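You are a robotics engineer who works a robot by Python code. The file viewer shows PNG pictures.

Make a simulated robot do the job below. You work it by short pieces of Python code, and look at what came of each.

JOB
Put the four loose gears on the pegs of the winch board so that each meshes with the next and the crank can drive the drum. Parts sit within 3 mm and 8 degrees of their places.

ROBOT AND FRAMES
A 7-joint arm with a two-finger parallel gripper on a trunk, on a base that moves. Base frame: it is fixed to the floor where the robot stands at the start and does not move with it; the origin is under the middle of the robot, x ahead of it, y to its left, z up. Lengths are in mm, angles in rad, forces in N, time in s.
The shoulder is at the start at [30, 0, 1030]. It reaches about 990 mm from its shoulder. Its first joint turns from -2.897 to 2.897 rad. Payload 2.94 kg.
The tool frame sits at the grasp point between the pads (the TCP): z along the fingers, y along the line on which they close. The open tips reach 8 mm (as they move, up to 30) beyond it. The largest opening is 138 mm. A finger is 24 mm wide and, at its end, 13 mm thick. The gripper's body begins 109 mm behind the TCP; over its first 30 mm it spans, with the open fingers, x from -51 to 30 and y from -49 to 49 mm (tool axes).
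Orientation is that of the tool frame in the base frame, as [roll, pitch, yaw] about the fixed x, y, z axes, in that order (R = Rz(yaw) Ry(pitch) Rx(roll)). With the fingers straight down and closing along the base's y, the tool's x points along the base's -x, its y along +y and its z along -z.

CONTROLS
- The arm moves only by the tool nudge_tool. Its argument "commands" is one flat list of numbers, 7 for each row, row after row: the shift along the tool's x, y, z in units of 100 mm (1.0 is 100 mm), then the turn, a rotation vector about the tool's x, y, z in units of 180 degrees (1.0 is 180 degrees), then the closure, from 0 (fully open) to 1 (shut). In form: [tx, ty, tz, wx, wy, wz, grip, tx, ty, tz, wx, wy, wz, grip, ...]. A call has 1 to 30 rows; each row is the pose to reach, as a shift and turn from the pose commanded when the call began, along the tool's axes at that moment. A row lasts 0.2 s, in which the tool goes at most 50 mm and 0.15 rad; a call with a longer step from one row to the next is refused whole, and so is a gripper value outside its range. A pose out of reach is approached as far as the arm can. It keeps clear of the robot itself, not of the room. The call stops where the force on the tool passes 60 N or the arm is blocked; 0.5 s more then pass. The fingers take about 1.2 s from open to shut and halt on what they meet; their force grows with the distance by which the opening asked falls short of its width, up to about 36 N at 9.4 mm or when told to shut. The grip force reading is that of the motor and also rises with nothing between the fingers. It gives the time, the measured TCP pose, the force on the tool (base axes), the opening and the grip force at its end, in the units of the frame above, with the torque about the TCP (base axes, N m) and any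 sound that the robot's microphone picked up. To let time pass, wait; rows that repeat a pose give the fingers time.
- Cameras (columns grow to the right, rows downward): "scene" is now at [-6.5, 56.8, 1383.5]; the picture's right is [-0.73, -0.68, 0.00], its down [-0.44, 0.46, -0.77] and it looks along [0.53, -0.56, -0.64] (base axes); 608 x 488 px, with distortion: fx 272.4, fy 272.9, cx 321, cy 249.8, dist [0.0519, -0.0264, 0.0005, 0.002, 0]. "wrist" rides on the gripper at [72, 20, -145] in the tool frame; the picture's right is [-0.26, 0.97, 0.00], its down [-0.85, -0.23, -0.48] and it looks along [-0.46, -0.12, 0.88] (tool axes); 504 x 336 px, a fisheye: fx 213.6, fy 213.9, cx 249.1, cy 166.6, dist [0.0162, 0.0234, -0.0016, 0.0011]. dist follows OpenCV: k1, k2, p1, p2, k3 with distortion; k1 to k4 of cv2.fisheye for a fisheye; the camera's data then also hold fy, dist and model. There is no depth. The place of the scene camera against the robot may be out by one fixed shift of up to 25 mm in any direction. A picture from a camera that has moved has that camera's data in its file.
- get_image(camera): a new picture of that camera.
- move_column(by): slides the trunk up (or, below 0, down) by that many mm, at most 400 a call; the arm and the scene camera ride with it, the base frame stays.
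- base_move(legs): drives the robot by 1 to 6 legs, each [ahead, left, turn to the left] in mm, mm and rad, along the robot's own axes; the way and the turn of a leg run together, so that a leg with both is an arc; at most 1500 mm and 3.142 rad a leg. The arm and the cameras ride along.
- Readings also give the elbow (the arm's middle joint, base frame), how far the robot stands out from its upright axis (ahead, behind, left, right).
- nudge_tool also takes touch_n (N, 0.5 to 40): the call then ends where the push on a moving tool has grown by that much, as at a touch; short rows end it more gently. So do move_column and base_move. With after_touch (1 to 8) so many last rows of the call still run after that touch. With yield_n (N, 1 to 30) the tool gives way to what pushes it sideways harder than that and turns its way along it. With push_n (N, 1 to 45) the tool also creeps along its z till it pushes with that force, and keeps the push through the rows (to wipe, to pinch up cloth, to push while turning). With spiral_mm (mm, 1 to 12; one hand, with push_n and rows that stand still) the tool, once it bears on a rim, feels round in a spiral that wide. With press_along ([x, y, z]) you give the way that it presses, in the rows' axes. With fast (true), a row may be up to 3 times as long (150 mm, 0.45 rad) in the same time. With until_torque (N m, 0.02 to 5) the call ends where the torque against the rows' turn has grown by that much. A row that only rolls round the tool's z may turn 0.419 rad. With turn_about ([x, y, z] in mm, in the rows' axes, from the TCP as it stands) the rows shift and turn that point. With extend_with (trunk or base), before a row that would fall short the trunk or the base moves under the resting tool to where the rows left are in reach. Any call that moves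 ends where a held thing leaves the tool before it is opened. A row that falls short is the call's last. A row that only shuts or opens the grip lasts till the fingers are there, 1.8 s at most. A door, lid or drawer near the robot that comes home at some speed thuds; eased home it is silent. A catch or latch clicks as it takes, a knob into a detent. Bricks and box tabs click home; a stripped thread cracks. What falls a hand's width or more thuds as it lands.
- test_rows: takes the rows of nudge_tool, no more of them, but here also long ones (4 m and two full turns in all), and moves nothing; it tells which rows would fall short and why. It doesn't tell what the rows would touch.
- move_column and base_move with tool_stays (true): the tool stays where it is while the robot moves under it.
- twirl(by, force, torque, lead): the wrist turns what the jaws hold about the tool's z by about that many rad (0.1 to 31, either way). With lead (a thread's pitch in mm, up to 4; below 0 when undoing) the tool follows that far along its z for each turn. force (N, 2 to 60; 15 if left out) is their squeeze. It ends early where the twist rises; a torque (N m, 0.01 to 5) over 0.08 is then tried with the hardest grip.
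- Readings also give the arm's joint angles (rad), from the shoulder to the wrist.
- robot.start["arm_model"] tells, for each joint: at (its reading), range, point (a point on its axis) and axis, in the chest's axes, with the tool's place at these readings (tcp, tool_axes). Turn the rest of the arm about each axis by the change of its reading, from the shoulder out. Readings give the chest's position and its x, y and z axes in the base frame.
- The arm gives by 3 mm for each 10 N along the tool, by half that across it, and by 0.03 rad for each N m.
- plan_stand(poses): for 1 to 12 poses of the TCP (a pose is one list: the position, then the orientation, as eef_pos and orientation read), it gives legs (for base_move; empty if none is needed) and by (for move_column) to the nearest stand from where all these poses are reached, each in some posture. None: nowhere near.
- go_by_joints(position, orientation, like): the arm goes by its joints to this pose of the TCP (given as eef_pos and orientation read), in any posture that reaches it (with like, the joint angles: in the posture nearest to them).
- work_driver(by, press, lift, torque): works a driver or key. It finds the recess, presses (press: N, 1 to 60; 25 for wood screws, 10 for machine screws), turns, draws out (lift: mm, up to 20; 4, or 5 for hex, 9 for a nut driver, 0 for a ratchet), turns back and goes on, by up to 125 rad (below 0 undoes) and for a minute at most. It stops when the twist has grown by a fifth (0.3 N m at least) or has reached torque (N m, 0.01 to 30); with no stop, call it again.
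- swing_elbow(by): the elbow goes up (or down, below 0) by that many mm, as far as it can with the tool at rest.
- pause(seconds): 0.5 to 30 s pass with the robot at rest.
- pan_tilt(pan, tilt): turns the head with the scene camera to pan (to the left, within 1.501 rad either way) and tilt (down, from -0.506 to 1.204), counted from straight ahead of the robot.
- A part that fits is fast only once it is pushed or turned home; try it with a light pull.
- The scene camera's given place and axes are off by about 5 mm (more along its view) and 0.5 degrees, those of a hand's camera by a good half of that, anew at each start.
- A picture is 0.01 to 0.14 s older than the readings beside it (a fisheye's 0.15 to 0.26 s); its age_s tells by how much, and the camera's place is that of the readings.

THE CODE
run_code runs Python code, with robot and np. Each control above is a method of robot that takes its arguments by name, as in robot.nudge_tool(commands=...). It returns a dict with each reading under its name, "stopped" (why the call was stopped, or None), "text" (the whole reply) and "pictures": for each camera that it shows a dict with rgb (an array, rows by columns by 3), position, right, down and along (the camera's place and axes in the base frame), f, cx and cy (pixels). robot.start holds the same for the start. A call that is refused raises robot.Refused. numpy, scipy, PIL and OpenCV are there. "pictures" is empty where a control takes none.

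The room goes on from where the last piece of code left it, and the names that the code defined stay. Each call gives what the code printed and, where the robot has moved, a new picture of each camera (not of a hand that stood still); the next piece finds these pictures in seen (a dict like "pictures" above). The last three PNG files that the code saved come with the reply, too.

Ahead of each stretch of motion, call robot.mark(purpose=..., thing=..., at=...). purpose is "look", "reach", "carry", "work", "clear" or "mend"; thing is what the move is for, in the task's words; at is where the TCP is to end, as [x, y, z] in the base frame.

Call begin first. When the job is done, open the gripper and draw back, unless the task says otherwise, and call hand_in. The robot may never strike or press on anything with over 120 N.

Request:
begin()

```text
The code runs in /workdir/runs/start0.
time: 0.0
eef_pos: [312.9, -310.8, 1113.0]
orientation: [3.14, -0.001, 3.141]
ft_force: [-0.1, -0.6, 0.3]
ft_torque: [-0.02, -0.02, 0.05]
gripper_width: 137.9
finger_force: 0.1
joint angles: [-1.169, -0.574, -1.45, 1.576, -0.571, 1.63, -0.297]
elbow: [-14.2, -189.3, 1333.5]
trunk travel left (down, up): [-250.0, 204.0]
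robot x, y, heading: [3.1, -3.4, 0.004]
stands out: [364.0, 283.0, 283.0, 403.0]
chest position: [0.3, -1.4, 1029.9]
chest axes: [[1.0, 0.0, 0.0], [0.0, 1.0, 0.0], [0.0, 0.0, 1.0]]
head pan, tilt: [-0.817, 0.691]
at 0 s; pictures: scene, wrist
```

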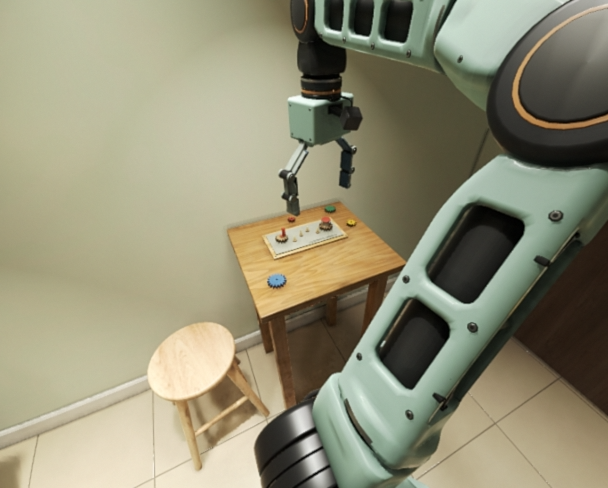

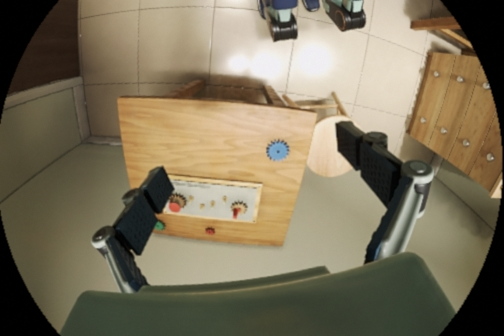

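```python
import cv2, pickle
from PIL import Image
S=robot.start
for k,v in S.items():
    if k!='pictures': print(k, v)
for c,p in S['pictures'].items():
    print(c,{k:v for k,v in p.items() if k!='rgb'})
def crop(p,box,s,name):
    im=Image.fromarray(p['rgb']).crop(box)
    im=im.resize((im.width*s,im.height*s),Image.BICUBIC); im.save(name)
crop(S['pictures']['scene'],(215,180,415,330),6,'a.png')
crop(S['pictures']['wrist'],(105,85,335,265),5,'b.png')
```

```text
stopped None
text time: 0.0
eef_pos: [312.9, -310.8, 1113.0]
orientation: [3.14, -0.001, 3.141]
ft_force: [-0.1, -0.6, 0.3]
ft_torque: [-0.02, -0.02, 0.05]
gripper_width: 137.9
finger_force: 0.1
joint angles: [-1.169, -0.574, -1.45, 1.576, -0.571, 1.63, -0.297]
elbow: [-14.2, -189.3, 1333.5]
trunk travel left (down, up): [-250.0, 204.0]
robot x, y, heading: [3.1, -3.4, 0.004]
stands out: [364.0, 283.0, 283.0, 403.0]
chest position: [0.3, -1.4, 1029.9]
chest axes: [[1.0, 0.0, 0.0], [0.0, 1.0, 0.0], [0.0, 0.0, 1.0]]
head pan, tilt: [-0.817, 0.691]
time 0.0
eef_pos [312.9, -310.8, 1113.0]
orientation [3.14, -0.001, 3.141]
ft_force [-0.1, -0.6, 0.3]
ft_torque [-0.02, -0.02, 0.05]
gripper_width 137.9
finger_force 0.1
joint angles [-1.169, -0.574, -1.45, 1.576, -0.571, 1.63, -0.297]
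elbow [-14.2, -189.3, 1333.5]
trunk travel left (down, up) [-250.0, 204.0]
robot x, y, heading [3.1, -3.4, 0.004]
stands out [364.0, 283.0, 283.0, 403.0]
chest position [0.3, -1.4, 1029.9]
chest axes [[1.0, 0.0, 0.0], [0.0, 1.0, 0.0], [0.0, 0.0, 1.0]]
head pan, tilt [-0.817, 0.691]
arm_model {'at': [-1.16937, -0.57456, -1.45054, 1.57656, -0.57107, 1.63101, -0.2974], 'range': [[-2.86234, 2.86234], [-1.46608, 2.05949], [-2.56563, 2.56563], [0.03491, 2.56563], [-2.86234, 2.86234], [-2.00713, 2.00713], [-3.00197, 3.00197]], 'point': [[30.0, 0.0, -140.0], [30.0, 0.0, 0.0], [7.1, -54.0, 90.7], [-13.8, -190.2, 304.4], [86.0, -240.1, 339.9], [313.1, -309.7, 354.3], [313.1, -309.7, 284.3]], 'axis': [[0.0, 0.0, -1.0], [-0.9205, 0.3908, 0.0], [-0.2124, -0.5002, 0.8395], [0.2153, 0.814, 0.5395], [0.9544, -0.2924, 0.0603], [0.293, 0.9561, 0.0], [0.0002, -0.0001, -1.0]], 'slides': [False, False, False, False, False, False, False], 'tcp': [313.2, -309.7, 82.3], 'tool_axes': [[-1.0, 0.0, -0.0002], [0.0, 1.0, -0.0001], [0.0002, -0.0001, -1.0]]}
scene {'position': array([  -6.5,   56.8, 1383.5]), 'right': array([-0.7288, -0.6847,  0.    ]), 'down': array([-0.4363,  0.4643, -0.7708]), 'along': array([ 0.5278, -0.5617, -0.6371]), 'f': 272.4, 'cx': 321.0, 'cy': 249.8, 'fy': 272.9, 'dist': array([ 0.0519, -0.0264,  0.0005,  0.002 ,  0.    ]), 'model': 'radial', 'age_s': 0.031}
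wrist {'position': array([ 240.5, -291.6, 1258.5]), 'right': array([2.606e-01, 9.655e-01, 2.000e-04]), 'down': array([ 0.849 , -0.2292,  0.4761]), 'along': array([ 0.4596, -0.1238, -0.8794]), 'f': 213.6, 'cx': 249.1, 'cy': 166.6, 'fy': 213.9, 'dist': array([ 0.0162,  0.0234, -0.0016,  0.0011]), 'model': 'fisheye', 'age_s': 0.177}
at 0 s; pictures: a.png, b.png
```

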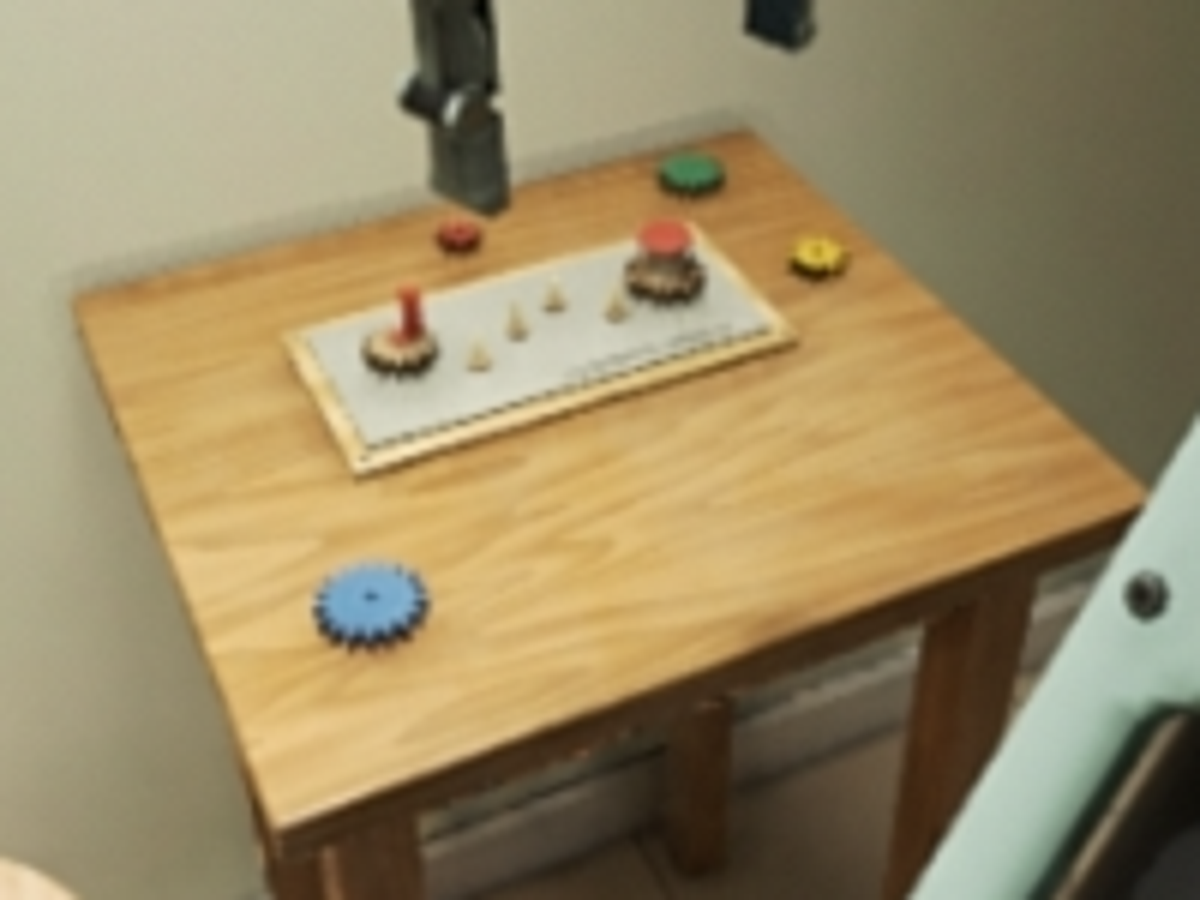

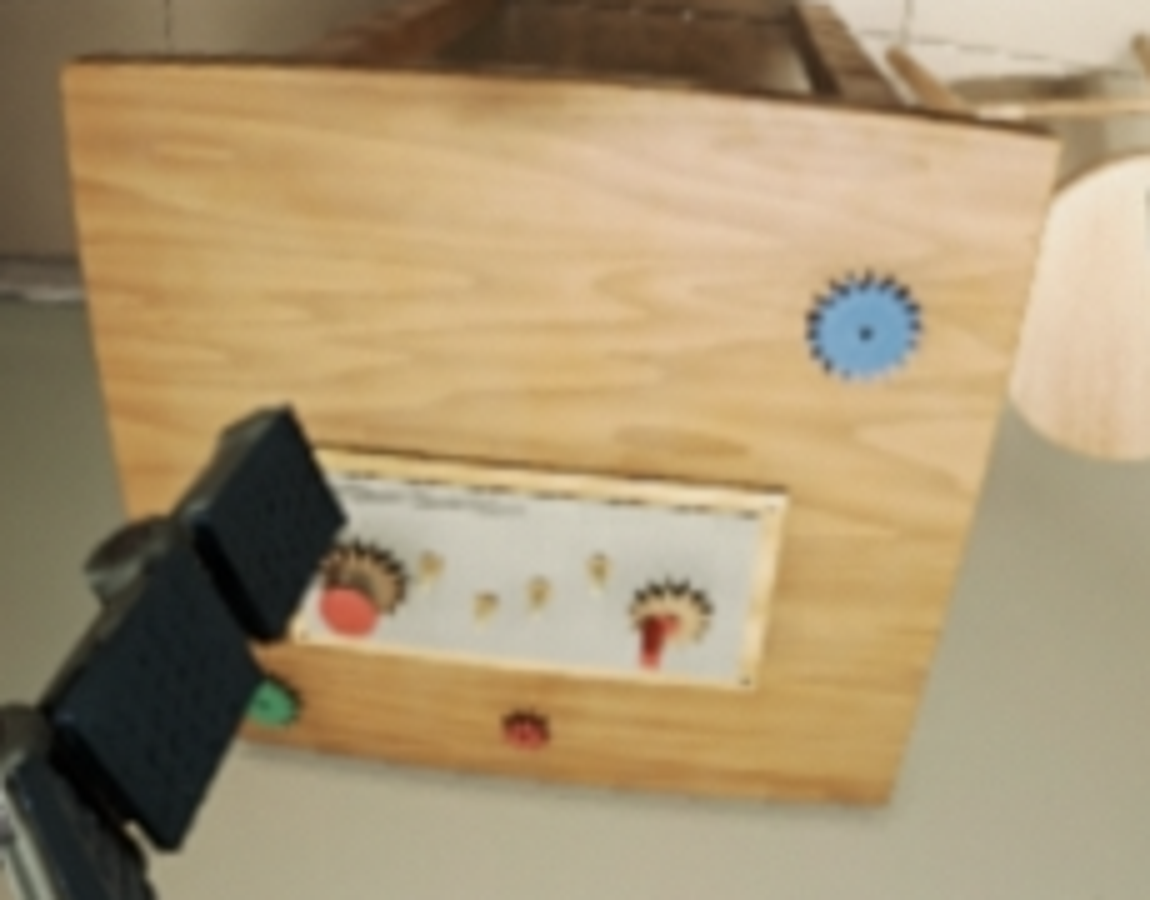

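```python
from scipy.spatial.transform import Rotation as Rot
from scipy.optimize import least_squares
def Rcam(p): return np.array([p['right'],p['down'],p['along']],float).T
def K(p): return np.array([[p['f'],0,p['cx']],[0,p['fy'],p['cy']],[0,0,1.]])
def ray(p,uv):
    uv=np.array(uv,float).reshape(-1,1,2)
    if p['model']=='fisheye': n=cv2.fisheye.undistortPoints(uv,K(p),np.array(p['dist'],float).reshape(4,1))
    else: n=cv2.undistortPoints(uv,K(p),np.array(p['dist'],float))
    n=n.reshape(-1,2); d=np.c_[n,np.ones(len(n))]@Rcam(p).T
    d/=np.linalg.norm(d,axis=1)[:,None]
    return d[0] if len(d)==1 else d
def proj(p,X):
    X=np.array(X,float).reshape(-1,3); c=(X-p['position'])@Rcam(p)
    if p['model']=='fisheye':
        r=np.hypot(c[:,0],c[:,1]); th=np.arctan2(r,c[:,2]); k=p['dist']
        td=th*(1+k[0]*th**2+k[1]*th**4+k[2]*th**6+k[3]*th**8)
        s=td/np.maximum(r,1e-9); uv=np.c_[p['f']*c[:,0]*s+p['cx'],p['fy']*c[:,1]*s+p['cy']]
    else:
        uv=cv2.projectPoints(c.reshape(-1,1,3),np.zeros(3),np.zeros(3),K(p),np.array(p['dist'],float))[0].reshape(-1,2)
    return uv[0] if len(uv)==1 else uv
def onz(p,uv,z):
    d=np.atleast_2d(ray(p,uv)); t=(z-p['position'][2])/d[:,2]; X=p['position']+d*t[:,None]
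    return X[0] if len(X)==1 else X
def tri(obs):
    A=np.zeros((3,3));b=np.zeros(3)
    for p,uv in obs:
        d=ray(p,uv);M=np.eye(3)-np.outer(d,d);A+=M;b+=M@p['position']
    X=np.linalg.solve(A,b)
    return X,[np.round(proj(p,X)-np.array(uv),1) for p,uv in obs]
s0=S['pictures']['scene'];w0=S['pictures']['wrist']
A=lambda x,y:(215+(x+.5)/6-.5,180+(y+.5)/6-.5)
B=lambda x,y:(105+(x+.5)/5-.5,85+(y+.5)/5-.5)
pts={'blue':(A(371,597),B(866,333)),'red':(A(459,233),B(526,733)),'green':(A(691,168),B(266,705)),
'drumtop':(A(666,236),B(348,612)),'cranktop':(A(408,291),B(650,660)),
'tabFL':(A(280,830),B(1060,140)),'tabFR':(A(1146,495),B(63,67)),'tabBL':(A(73,298),B(888,803)),
'boardFL':(A(357,468),B(787,497)),'boardBL':(A(285,335),B(753,688)),
'p1':(A(480,362),B(598,565)),'p2':(A(517,332),B(539,590)),'p3':(A(554,303),B(486,603)),'p4':(A(616,313),B(430,565))}
for k,(a,b) in pts.items():
    X,e=tri([(s0,a),(w0,b)]);print(k,X.round(1),e)
```

```text
blue [ 471.9 -273.8  794.3] [array([3.6, 1.6]), array([3.3, 3.6])]
red [ 703.6 -540.4  776.5] [array([2.9, 1.7]), array([2.6, 3.2])]
green [ 615.  -676.5  809. ] [array([3.4, 0.5]), array([3.7, 2.5])]
drumtop [ 533.  -561.3  845.6] [array([3.8, 0.7]), array([4.3, 3.2])]
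cranktop [ 614.8 -425.   831. ] [array([3.2, 1.9]), array([2.9, 3.7])]
tabFL [ 402.2 -162.5  781.9] [array([3.8, 1.6]), array([3.2, 3.4])]
tabFR [ 226.2 -585.3  822.1] [array([ 3.5, -1.5]), array([4.7, 1. ])]
tabBL [ 851.1 -329.2  759.8] [array([1.8, 1.9]), array([1.2, 2.4])]
boardFL [ 557.6 -333.8  788.6] [array([3.2, 1.7]), array([2.9, 3.4])]
boardBL [ 699.5 -389.3  775.2] [array([2.5, 1.9]), array([2., 3.])]
p1 [ 572.8 -442.2  793.1] [array([3.6, 1.5]), array([3.5, 3.6])]
p2 [ 584.1 -482.3  788.3] [array([3.4, 1.4]), array([3.4, 3.4])]
p3 [ 579.2 -510.6  797.9] [array([3.6, 1.3]), array([3.7, 3.4])]
p4 [ 545.2 -530.2  798.6] [array([3.7, 0.9]), array([3.9, 3.2])]
at 0 s; pictures: none, as the robot has not moved
```

```python
def mod(p,dp,dr):
    q=dict(p);R=Rot.from_rotvec(dr).as_matrix()
    q['position']=p['position']+dp
    for k in('right','down','along'):q[k]=R@p[k]
    return q
names=list(pts)
X0=np.array([tri([(s0,a),(w0,b)])[0] for a,b in pts.values()])
def res(x):
    s=mod(s0,x[:3],x[3:6]);w=mod(w0,x[6:9],x[9:12]);X=x[12:].reshape(-1,3);r=[]
    for i,k in enumerate(names):
        r+=list((proj(s,X[i])-pts[k][0])/.4)+list((proj(w,X[i])-pts[k][1])/.4)
    z=dict(zip(names,X[:,2]))
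    r+=[(z['tabFL']-z['tabFR'])/.5,(z['tabFL']-z['tabBL'])/.5,(z['blue']-z['red'])/.5,(z['blue']-z['green'])/.5,(z['boardFL']-z['boardBL'])/.5]
    r+=list(x[:3]/14)+list(x[3:6]/.008)+list(x[6:9]/3)+list(x[9:12]/.005)
    return np.array(r)
f=least_squares(res,np.r_[np.zeros(12),X0.ravel()]);print(f.cost,f.x[:12].round(3))
for k,X in zip(names,f.x[12:].reshape(-1,3)):print(k,X.round(1))
s=mod(s0,f.x[:3],f.x[3:6]);w=mod(w0,f.x[6:9],f.x[9:12])
zb=f.x[12+2]
print('yellow',onz(s,A(818,252),zb),'BR',onz(s,A(750,130),zb-12))
crop(s0,(0,0,608,488),2,'a.png');crop(w0,(0,0,504,336),3,'b.png')
```

```text
4.283611666110016 [-1.5143e+01 -1.2855e+01  2.5240e+00  5.0000e-03  3.0000e-03 -8.0000e-03
  6.9500e-01  5.9000e-01 -1.1600e-01  0.0000e+00 -1.0000e-03  2.0000e-03]
blue [ 457.4 -278.9  803.4]
red [ 664.6 -527.5  803.3]
green [ 608.6 -687.4  803.4]
drumtop [ 522.4 -567.3  845.3]
cranktop [ 584.5 -420.4  851.6]
tabFL [ 390.5 -169.6  789.4]
tabFR [ 220.3 -618.2  789.5]
tabBL [ 802.6 -327.4  789.5]
boardFL [ 537.4 -336.1  802.3]
boardBL [ 661.6 -384.8  802.3]
p1 [ 551.7 -441.6  806.3]
p2 [ 563.  -480.7  801.1]
p3 [ 559.8 -509.7  808.3]
p4 [ 531.8 -533.6  802.1]
yellow [ 481.3401422  -666.26468426  803.35284312] BR [ 623.59793013 -770.72359088  791.35284312]
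at 0 s; pictures: a.png, b.png
```

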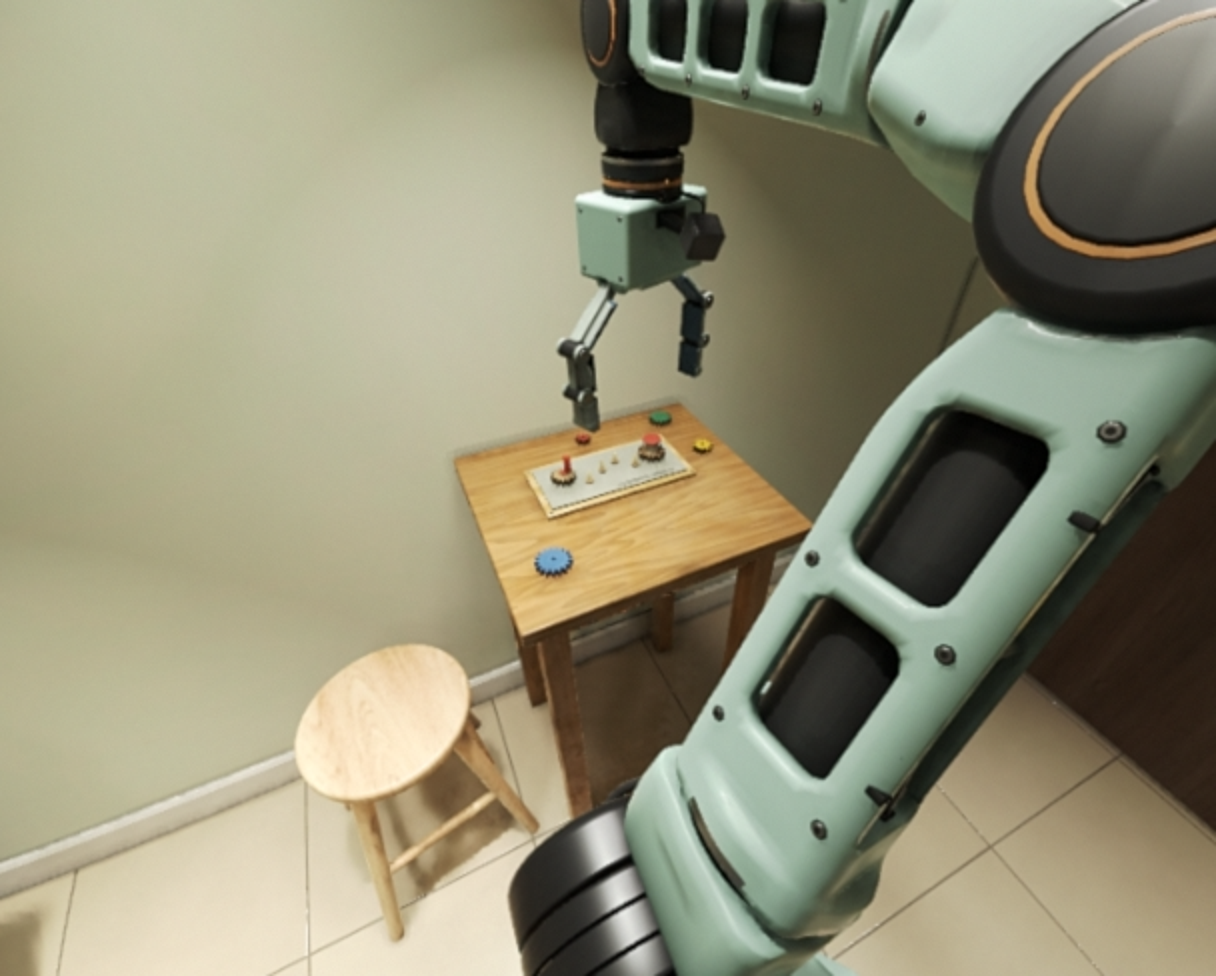

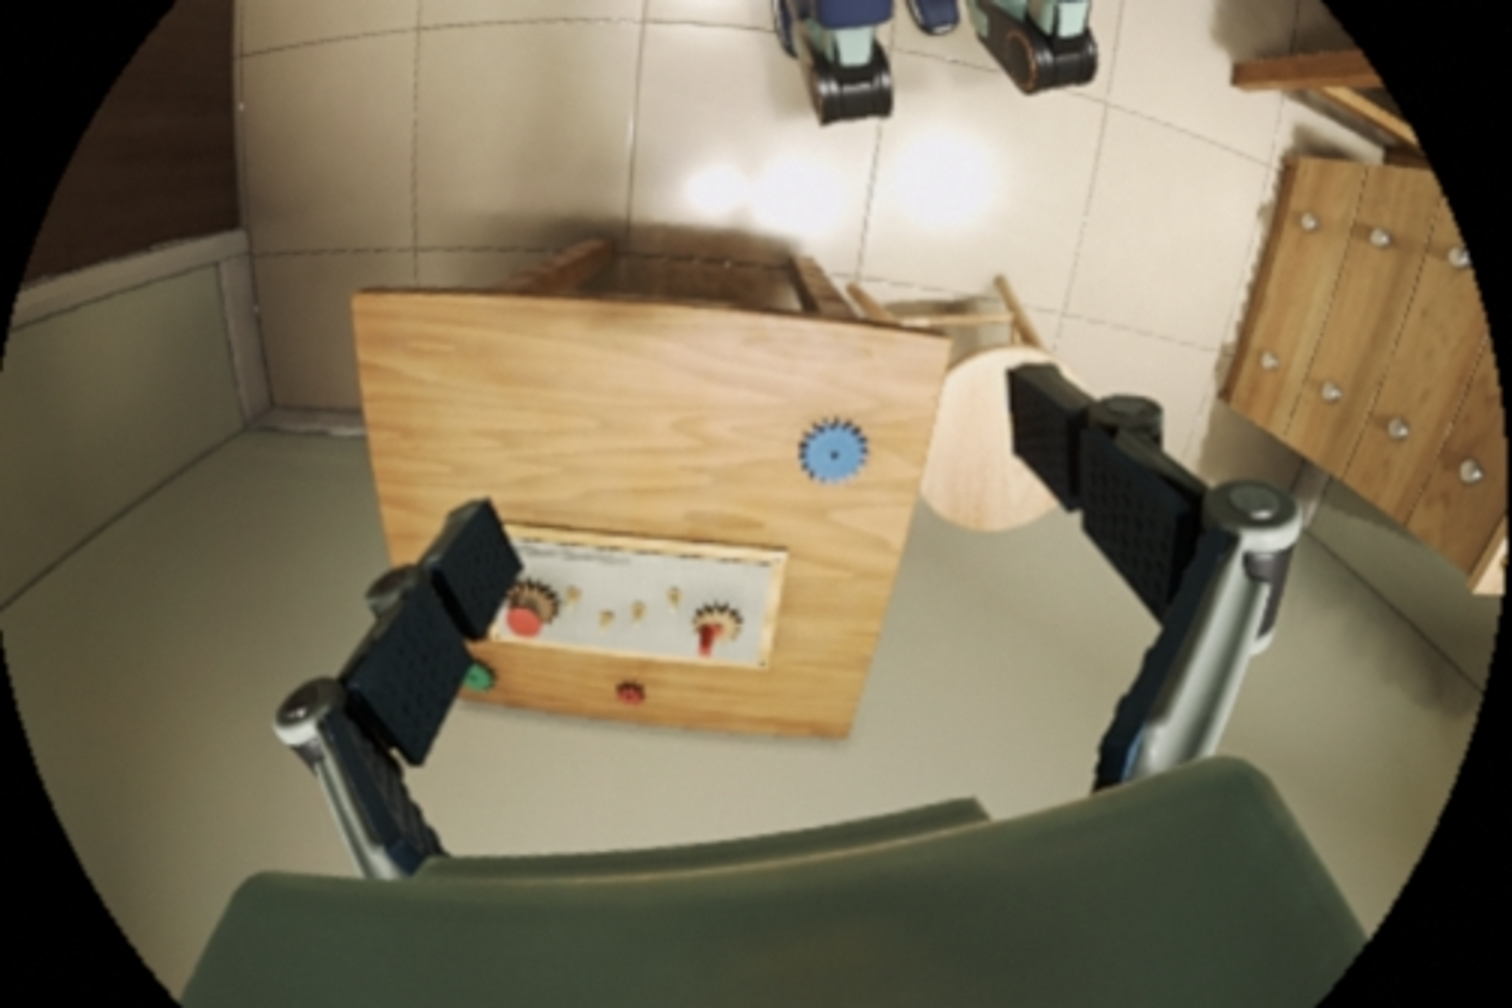

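```python
yawT=-0.364
V=np.array([np.cos(yawT),np.sin(yawT),0]);U=np.array([-np.sin(yawT),np.cos(yawT),0])
vu=lambda X:np.round([X@V,X@U,X[2]],0)
for n,uv in {'bb1':(0,895),'bb2':(300,775),'bb3':(490,697),'bb4':(620,650),'legFL':(582,815),'legBL':(540,705),'legBR':(662,650),'stool':(535,830),'stool2':(397,938),'rightwall':(1030,675),'rw2':(1216,820)}.items():
    print(n,vu(onz(s,(uv[0]/2,uv[1]/2),0)))
for n,uv in {'bbtop1':(0,868),'bbtop2':(295,750),'bbtop3':(480,680)}.items():
    print(n,vu(onz(s,(uv[0]/2,uv[1]/2),80)))
for n,uv in {'foot1':(855,120),'foot2':(1060,88),'legFR':(605,245),'legFL':(800,258),'corner':(272,408),'door':(245,235),'door2':(240,20),'bb':(355,410)}.items():
    X=onz(w,(uv[0]/3,uv[1]/3),0);print(n,X.round(),vu(X))
def ori(yaw,tilt=0):
    # yaw: heading of tool -x in base
    R=Rot.from_euler('z',yaw)*Rot.from_euler('y',np.pi)
    return R
G={'blue':[457,-279,800],'red':[665,-527,800],'green':[609,-687,800],'yellow':[481,-666,800],'pegs':[555,-490,810]}
for dy in (0,np.pi/2,-np.pi/2):
    poses=[list(v)+list(ori(yawT+dy).as_euler('xyz')) for v in G.values()]
    print(dy,robot.plan_stand(poses=poses))
```

```text
bb1 [ 888. 1109.    0.]
bb2 [885. 514.   0.]
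bb3 [879.  49.   0.]
bb4 [ 855. -334.    0.]
legFL [490. -69.   0.]
legBL [794. -66.   0.]
legBR [ 800. -445.    0.]
stool [509.  38.   0.]
stool2 [447. 345.   0.]
rightwall [  276. -1336.     0.]
rw2 [ -159. -1369.     0.]
bbtop1 [ 896. 1060.   80.]
bbtop2 [901. 496.  80.]
bbtop3 [886.  60.  80.]
foot1 [178. -66.   0.] [190.   2.   0.]
foot2 [177. 359.   0.] [ 38. 398.   0.]
legFR [ 286. -588.    0.] [ 477. -448.    0.]
legFL [ 415. -231.    0.] [470. -68.   0.]
corner [  345. -1540.     0.] [  870. -1316.     0.]
door [  -58. -1395.     0.] [  443. -1324.     0.]
door2 [ -510. -1215.     0.] [  -44. -1317.     0.]
bb [  431. -1293.     0.] [  864. -1055.     0.]
0 {'stopped': None, 'text': 'legs: [[75.0, -300.0, 0.0]]\nby: 0.0', 'legs': [[75.0, -300.0, 0.0]], 'by': 0.0, 'pictures': {}}
1.5707963267948966 {'stopped': None, 'text': 'legs: [[75.0, -300.0, 0.0]]\nby: 0.0', 'legs': [[75.0, -300.0, 0.0]], 'by': 0.0, 'pictures': {}}
-1.5707963267948966 {'stopped': None, 'text': 'legs: [[75.0, -300.0, 0.0]]\nby: 0.0', 'legs': [[75.0, -300.0, 0.0]], 'by': 0.0, 'pictures': {}}
at 0 s; pictures: scene, wrist
```

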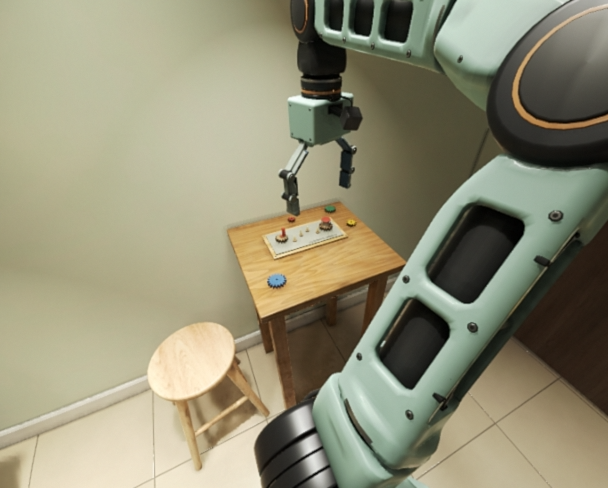

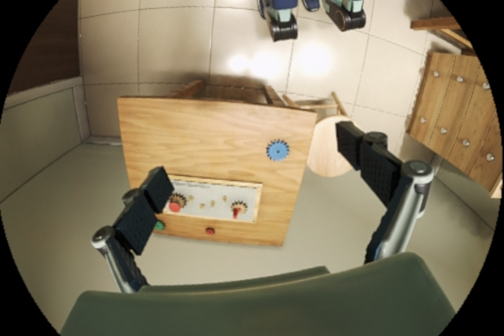

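```python
for (v,u) in [(120,-290),(135,-310),(135,-340),(150,-300),(165,-300)]:
    b=v*V+u*U
    out=[]
    for dy in (0,np.pi/2,-np.pi/2):
        poses=[list(np.array(g)-b+[0,0,dz])+list(ori(yawT+dy).as_euler('xyz')) for g in G.values() for dz in (0,90)]
        r=robot.plan_stand(poses=poses);out.append((r['legs'],r['by']))
    print(v,u,b.round(),out)
```

```text
120 -290 [   9. -314.    0.] [([[75.0, -150.0, 0.0]], 0.0), ([[75.0, -150.0, 0.0]], 0.0), ([[75.0, -150.0, 0.0]], 0.0)]
135 -310 [  16. -338.    0.] [([[75.0, -75.0, 0.0]], 0.0), ([[75.0, -75.0, 0.0]], 0.0), ([[75.0, -75.0, 0.0]], 0.0)]
135 -340 [   5. -366.    0.] [([[75.0, -75.0, 0.0]], 0.0), ([[75.0, -75.0, 0.0]], 0.0), ([[75.0, -75.0, 0.0]], 0.0)]
150 -300 [  33. -334.    0.] [([[75.0, -75.0, 0.0]], 0.0), ([[75.0, -75.0, 0.0]], 0.0), ([[75.0, -75.0, 0.0]], 0.0)]
165 -300 [  47. -339.    0.] [([[75.0, -75.0, 0.0]], 0.0), ([[75.0, -75.0, 0.0]], 0.0), ([[75.0, -75.0, 0.0]], 0.0)]
at 0 s; pictures: scene, wrist
```

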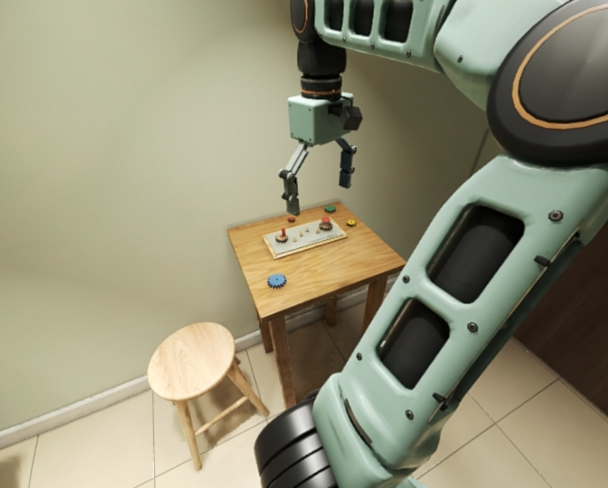

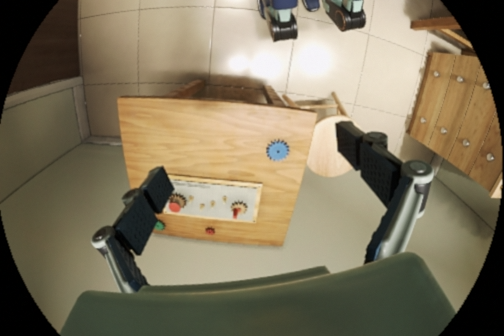

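```python
AM=S['arm_model']
def fk(q):
    R=np.eye(3);t=np.zeros(3);pts_=[]
    for i in range(7):
        a=np.array(AM['axis'][i]);a=a/np.linalg.norm(a);p=np.array(AM['point'][i])
        pts_.append(R@p+t)
        Ri=Rot.from_rotvec(a*(q[i]-AM['at'][i])).as_matrix();ti=p-Ri@p
        t=R@ti+t;R=R@Ri
    return R@np.array(AM['tcp'])+t,R@np.array(AM['tool_axes']).T,pts_
for q4 in (0.035,0.2,0.4,0.6,0.8,1.0):
    q=list(AM['at']);q[3]=q4;_,_,P=fk(q);print(q4,np.linalg.norm(P[5]-P[1]).round(1))
cur_p=np.array(S['eef_pos']);cur_R=Rot.from_euler('xyz',S['orientation'])
def rowfor(p,R,g,p0=None,R0=None):
    p0=cur_p if p0 is None else p0;R0=cur_R if R0 is None else R0
    return list(R0.inv().apply(np.array(p)-p0)/100)+list((R0.inv()*R).as_rotvec()/np.pi)+[g]
for d in (600,630,660,680):
  for z in (800,890):
    p=np.array([30+d*np.cos(-.55),d*np.sin(-.55),z])
    print(d,z,robot.test_rows(commands=rowfor(p,ori(yawT),0))['text'])
```

```text
0.035 711.0
0.2 713.2
0.4 709.4
0.6 698.5
0.8 680.6
1.0 655.9
600 800 every row is in reach
600 890 every row is in reach
630 800 every row is in reach
630 890 every row is in reach
660 800 every row is in reach
660 890 every row is in reach
680 800 every row is in reach
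680 890 every row is in reach
at 0 s; pictures: scene, wrist
```

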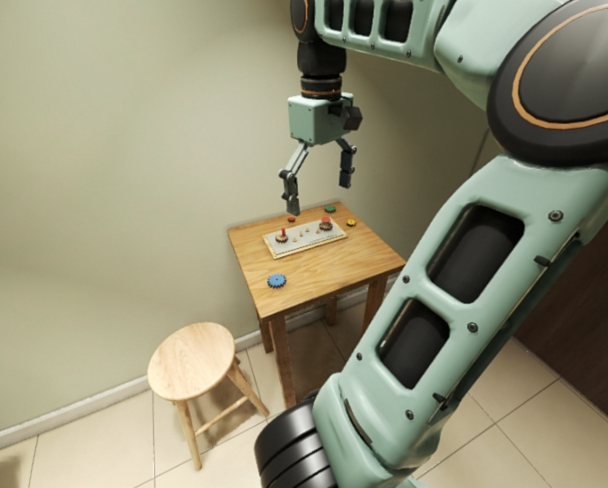

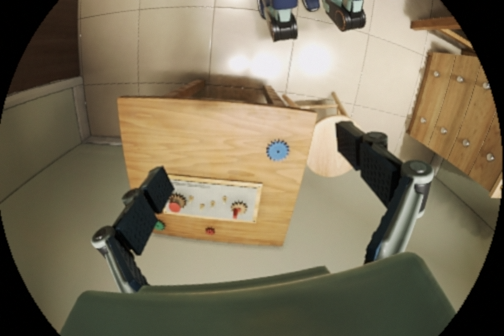

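```python
robot.mark(purpose="reach",thing="winch board",at=[329,-648,1113])
r=robot.base_move(legs=[[15,-332,0]]);print(r['text'])
r=robot.pan_tilt(pan=-0.40,tilt=0.80);print(r['text'])
```

```text
time: 3.5
eef_pos: [325.7, -642.6, 1112.1]
orientation: [3.14, -0.001, 3.136]
ft_force: [-0.1, -0.2, 0.2]
ft_torque: [0.02, 0.03, 0.02]
gripper_width: 137.9
finger_force: 0.0
joint angles: [-1.169, -0.574, -1.45, 1.576, -0.571, 1.632, -0.297]
elbow: [-1.4, -522.1, 1335.3]
trunk travel left (down, up): [-250.0, 204.0]
robot x, y, heading: [14.2, -329.6, -0.004]
stands out: [364.0, 283.0, 283.0, 403.0]
chest position: [14.1, -331.7, 1029.1]
chest axes: [[1.0, -0.0047, -0.0002], [0.0047, 1.0, 0.0001], [0.0002, -0.0001, 1.0]]
head pan, tilt: [-0.817, 0.691]
time: 4.8
eef_pos: [325.5, -642.7, 1112.2]
orientation: [3.14, -0.001, 3.136]
ft_force: [-1.5, -0.3, -0.6]
ft_torque: [0.0, 0.01, -0.01]
gripper_width: 137.9
finger_force: 0.1
joint angles: [-1.169, -0.574, -1.45, 1.576, -0.571, 1.63, -0.297]
elbow: [-1.4, -522.1, 1335.3]
trunk travel left (down, up): [-250.0, 204.0]
robot x, y, heading: [14.2, -329.7, -0.004]
stands out: [364.0, 283.0, 283.0, 403.0]
chest position: [13.9, -331.7, 1029.1]
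chest axes: [[1.0, -0.0047, 0.0], [0.0047, 1.0, 0.0], [0.0, 0.0, 1.0]]
head pan, tilt: [-0.4, 0.798]
at 5 s; pictures: scene, wrist
```

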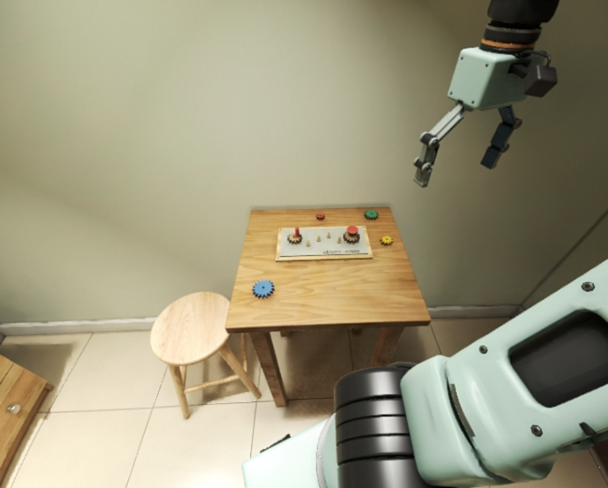

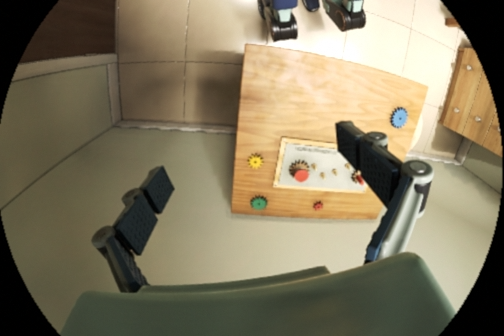

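```python
def grab(cam,n=8):
    ps=[robot.get_image(camera=cam)['pictures'][cam] for _ in range(n)]
    q=dict(ps[-1]);q['rgbf']=np.mean([p['rgb'].astype(float) for p in ps],0);q['rgb']=np.clip(q['rgbf']+.5,0,255).astype(np.uint8)
    q['spread']=np.std([p['position'] for p in ps],0)
    return q
s1=grab('scene');w1=grab('wrist')
print({k:v for k,v in s1.items() if not k.startswith('rgb')});print({k:v for k,v in w1.items() if not k.startswith('rgb')})
crop(s1,(220,195,440,340),6,'a.png');crop(w1,(225,35,435,230),6,'b.png')
```

```text
{'position': array([  27.6, -236.7, 1372.4]), 'right': array([-0.3934, -0.9194,  0.    ]), 'down': array([-0.658 ,  0.2815, -0.6984]), 'along': array([ 0.6421, -0.2747, -0.7157]), 'f': 272.4, 'cx': 321.0, 'cy': 249.8, 'fy': 272.9, 'dist': array([ 0.0519, -0.0264,  0.0005,  0.002 ,  0.    ]), 'model': 'radial', 'age_s': 0.024, 'spread': array([3.55271368e-15, 2.84217094e-14, 2.27373675e-13])}
{'position': array([ 253.1, -625.7, 1256.3]), 'right': array([2.653e-01, 9.641e-01, 5.000e-04]), 'down': array([ 0.8483, -0.2337,  0.4752]), 'along': array([ 0.4583, -0.1257, -0.8799]), 'f': 213.6, 'cx': 249.1, 'cy': 166.6, 'fy': 213.9, 'dist': array([ 0.0162,  0.0234, -0.0016,  0.0011]), 'model': 'fisheye', 'age_s': 0.17, 'spread': array([2.84217094e-14, 1.13686838e-13, 0.00000000e+00])}
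at 5 s; pictures: a.png, b.png
```

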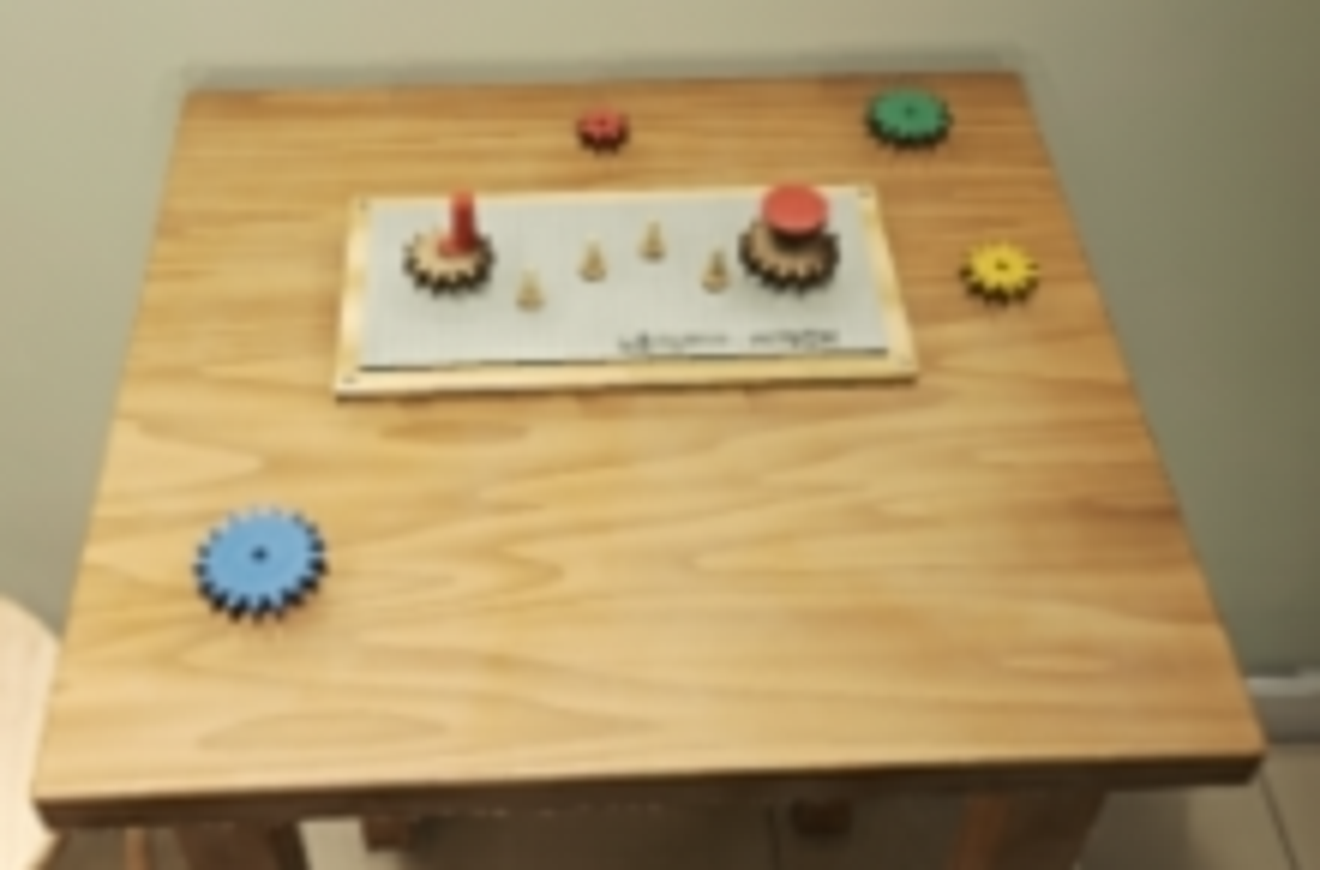

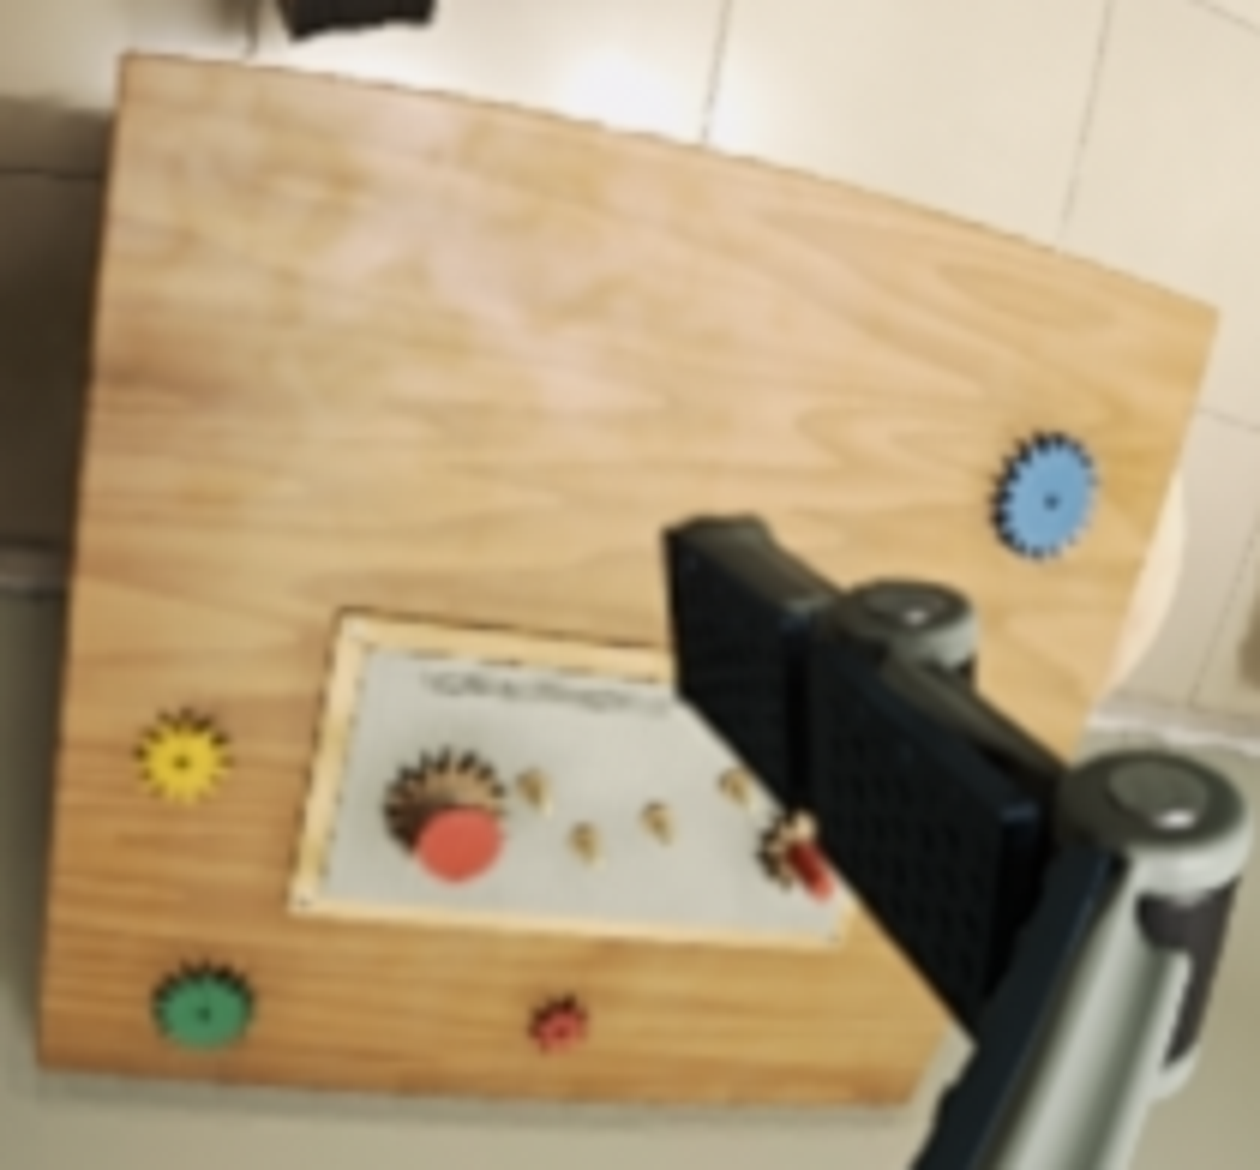

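```python
def px(box,s): return lambda x,y:(box[0]+(x+.5)/s-.5,box[1]+(y+.5)/s-.5)
C=px((220,195),6);D=px((225,35),6)
views={'s0':s0,'w0':w0,'s1':s1,'w1':w1}
obs=[]
for k,(a,b) in pts.items():
    if k[0]=='p':continue
    obs+=[('s0',k,a),('w0',k,b)]
obs+=[('s0','yellow',A(818,252)),('s0','tabBR',A(750,130))]
for k,uv in {'blue':(260,554),'red':(602,124),'green':(909,110),'yellow':(1002,266),'drumtop':(796,208),'cranktop':(462,195),'tabFL':(33,801),'tabFR':(1268,753),'tabBL':(187,93),'tabBR':(1018,72),'boardFL':(334,394),'boardBL':(352,198),'boardFR':(917,375),'boardBR':(873,184),'p1':(530,298),'p2':(593,270),'p3':(653,250),'p4':(716,279)}.items():obs.append(('s1',k,C(*uv)))
for k,uv in {'blue':(1051,501),'red':(561,1031),'green':(204,1013),'yellow':(182,763),'drumtop':(459,845),'cranktop':(820,888),'tabFL':(1220,313),'tabFR':(122,55),'tabBL':(905,1104),'tabBR':(39,1068),'boardBL':(840,948),'boardFR':(341,616),'boardBR':(289,912),'p1':(734,784),'p2':(657,817),'p3':(584,838),'p4':(532,785)}.items():obs.append(('w1',k,D(*uv)))
for k,uv in {'p1':(598,565),'p2':(539,590),'p3':(486,603),'p4':(430,565)}.items():obs.append(('w0',k,B(*uv)))
def camfix(p,c,e=None):
    # c: 6 mount errors in camera axes (+3 base shift for scene); e: per picture error (base axes)
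    R=Rcam(p);q=dict(p);pos=p['position']+R@c[:3]
    R=R@Rot.from_rotvec(c[3:6]).as_matrix()
    if len(c)>6:pos=pos+c[6:9]
    if e is not None: pos=pos+e[:3];R=Rot.from_rotvec(e[3:]).as_matrix()@R
    q['position']=pos;q['right'],q['down'],q['along']=R.T
    return q
def BA(views,obs,levels,init):
    nm=sorted({o[1] for o in obs});vn=list(views)
    def unpack(x):
        cs=x[:9];cw=x[9:15];E=x[15:15+6*len(vn)].reshape(-1,6);X=x[15+6*len(vn):].reshape(-1,3)
        return cs,cw,E,dict(zip(nm,X)),{v:camfix(views[v],cs if v[0]=='s' else cw,E[i]) for i,v in enumerate(vn)}
    def res(x):
        cs,cw,E,X,cam=unpack(x);r=[]
        for v in vn:
            o=[o for o in obs if o[0]==v]
            r+=list(((np.atleast_2d(proj(cam[v],[X[a[1]] for a in o]))-np.array([a[2] for a in o]))/.35).ravel())
        for L in levels: r+=[(X[a][2]-X[L[0]][2])/.3 for a in L[1:]]
        r+=list(cs/np.array([4,4,6,.007,.007,.007,14,14,14]))+list(cw/np.array([2,2,3,.004,.004,.004]))
        r+=list((E/np.array([.7,.7,.7,.001,.001,.001])).ravel())
        return np.array(r)
    x0=np.r_[np.zeros(15+6*len(vn)),np.array([init.get(k,[550,-500,800]) for k in nm],float).ravel()]
    f=least_squares(res,x0,loss='soft_l1',x_scale='jac')
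    return f,unpack(f.x)
levels=[['tabFL','tabFR','tabBL','tabBR'],['blue','red','green','yellow'],['boardFL','boardFR','boardBL','boardBR'],['p1','p2','p3','p4']]
f,(cs,cw,E,X,cam)=BA(views,obs,levels,{})
print(f.cost,cs.round(3),cw.round(4));print(E.round(3))
for k in X:print(k,X[k].round(1),vu(X[k]))
def topview(p,c,half,z,s=6,yaw=yawT,name=None):
    # rectified: up = +V, right = -U
    Vv=np.array([np.cos(yaw),np.sin(yaw),0]);Uu=np.array([-np.sin(yaw),np.cos(yaw),0])
    hw,hh=half
    a=np.arange(-hw*s,hw*s+1)/s;b=np.arange(-hh*s,hh*s+1)/s
    aa,bb=np.meshgrid(a,b);P=np.array([c[0],c[1],z])-aa[...,None]*Uu-bb[...,None]*Vv
    uv=proj(p,P.reshape(-1,3)).reshape(*aa.shape,2).astype(np.float32)
    im=cv2.remap(p['rgb'],uv[...,0],uv[...,1],cv2.INTER_CUBIC)
    if name:Image.fromarray(im).save(name)
    return im
zg=X['blue'][2]
rows=[np.hstack([topview(cam[v],X[g],(35,35),zg,4) for g in('blue','green','yellow','red')]) for v in('s1','w1','w0')]
Image.fromarray(np.vstack(rows)).save('a.png')
c=(X['p2']+X['p3'])/2
Image.fromarray(np.vstack([topview(cam[v],c,(150,45),X['p1'][2]+10,4) for v in('s1','w1','w0')])).save('b.png')
for a,b in(('p1','p2'),('p2','p3'),('p3','p4')):print(a,b,np.linalg.norm(X[a]-X[b]))
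```

```text
21.369710360677875 [ 4.4420e+00  1.7000e-01 -1.7110e+00 -2.0000e-03  1.0000e-02  6.0000e-03
 -1.0764e+01 -6.8430e+00 -2.2070e+00] [ 0.172   0.132   0.0456 -0.0025 -0.0024 -0.0003]
[[-0.096  0.161  0.231 -0.    -0.    -0.   ]
 [-0.147 -0.161 -0.168 -0.     0.    -0.   ]
 [ 0.074 -0.177 -0.237 -0.     0.    -0.   ]
 [ 0.17   0.178  0.174 -0.    -0.     0.   ]]
blue [ 460.4 -281.8  796.8] [531. -99. 797.]
boardBL [ 668.2 -389.7  795.2] [ 763. -126.  795.]
boardBR [ 568.5 -649.2  795.2] [ 762. -404.  795.]
boardFL [ 541.2 -339.9  795.1] [ 627. -125.  795.]
boardFR [ 440.3 -599.6  795.1] [ 625. -404.  795.]
cranktop [ 588.8 -425.6  845.9] [ 702. -188.  846.]
drumtop [ 527.3 -576.1  837.7] [ 698. -351.  838.]
green [ 613.1 -698.   796.8] [ 821. -434.  797.]
p1 [ 555.3 -446.7  800.8] [ 678. -220.  801.]
p2 [ 562.3 -483.5  800.9] [ 698. -252.  801.]
p3 [ 563.7 -517.   800.8] [ 711. -282.  801.]
p4 [ 531.5 -537.1  800.9] [ 688. -313.  801.]
red [ 671.4 -535.8  796.7] [ 818. -262.  797.]
tabBL [ 809.5 -332.7  783.3] [875. -23. 783.]
tabBR [ 633.2 -785.8  783.3] [ 871. -509.  783.]
tabFL [ 392.8 -171.   783.3] [428. -20. 783.]
tabFR [ 218.  -625.5  783.3] [ 426. -507.  783.]
yellow [ 485.2 -675.5  796.8] [ 694. -459.  797.]
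p1 p2 37.49325312457287
p2 p3 33.504080453387694
p3 p4 37.98324189772847
at 5 s; pictures: a.png, b.png
```

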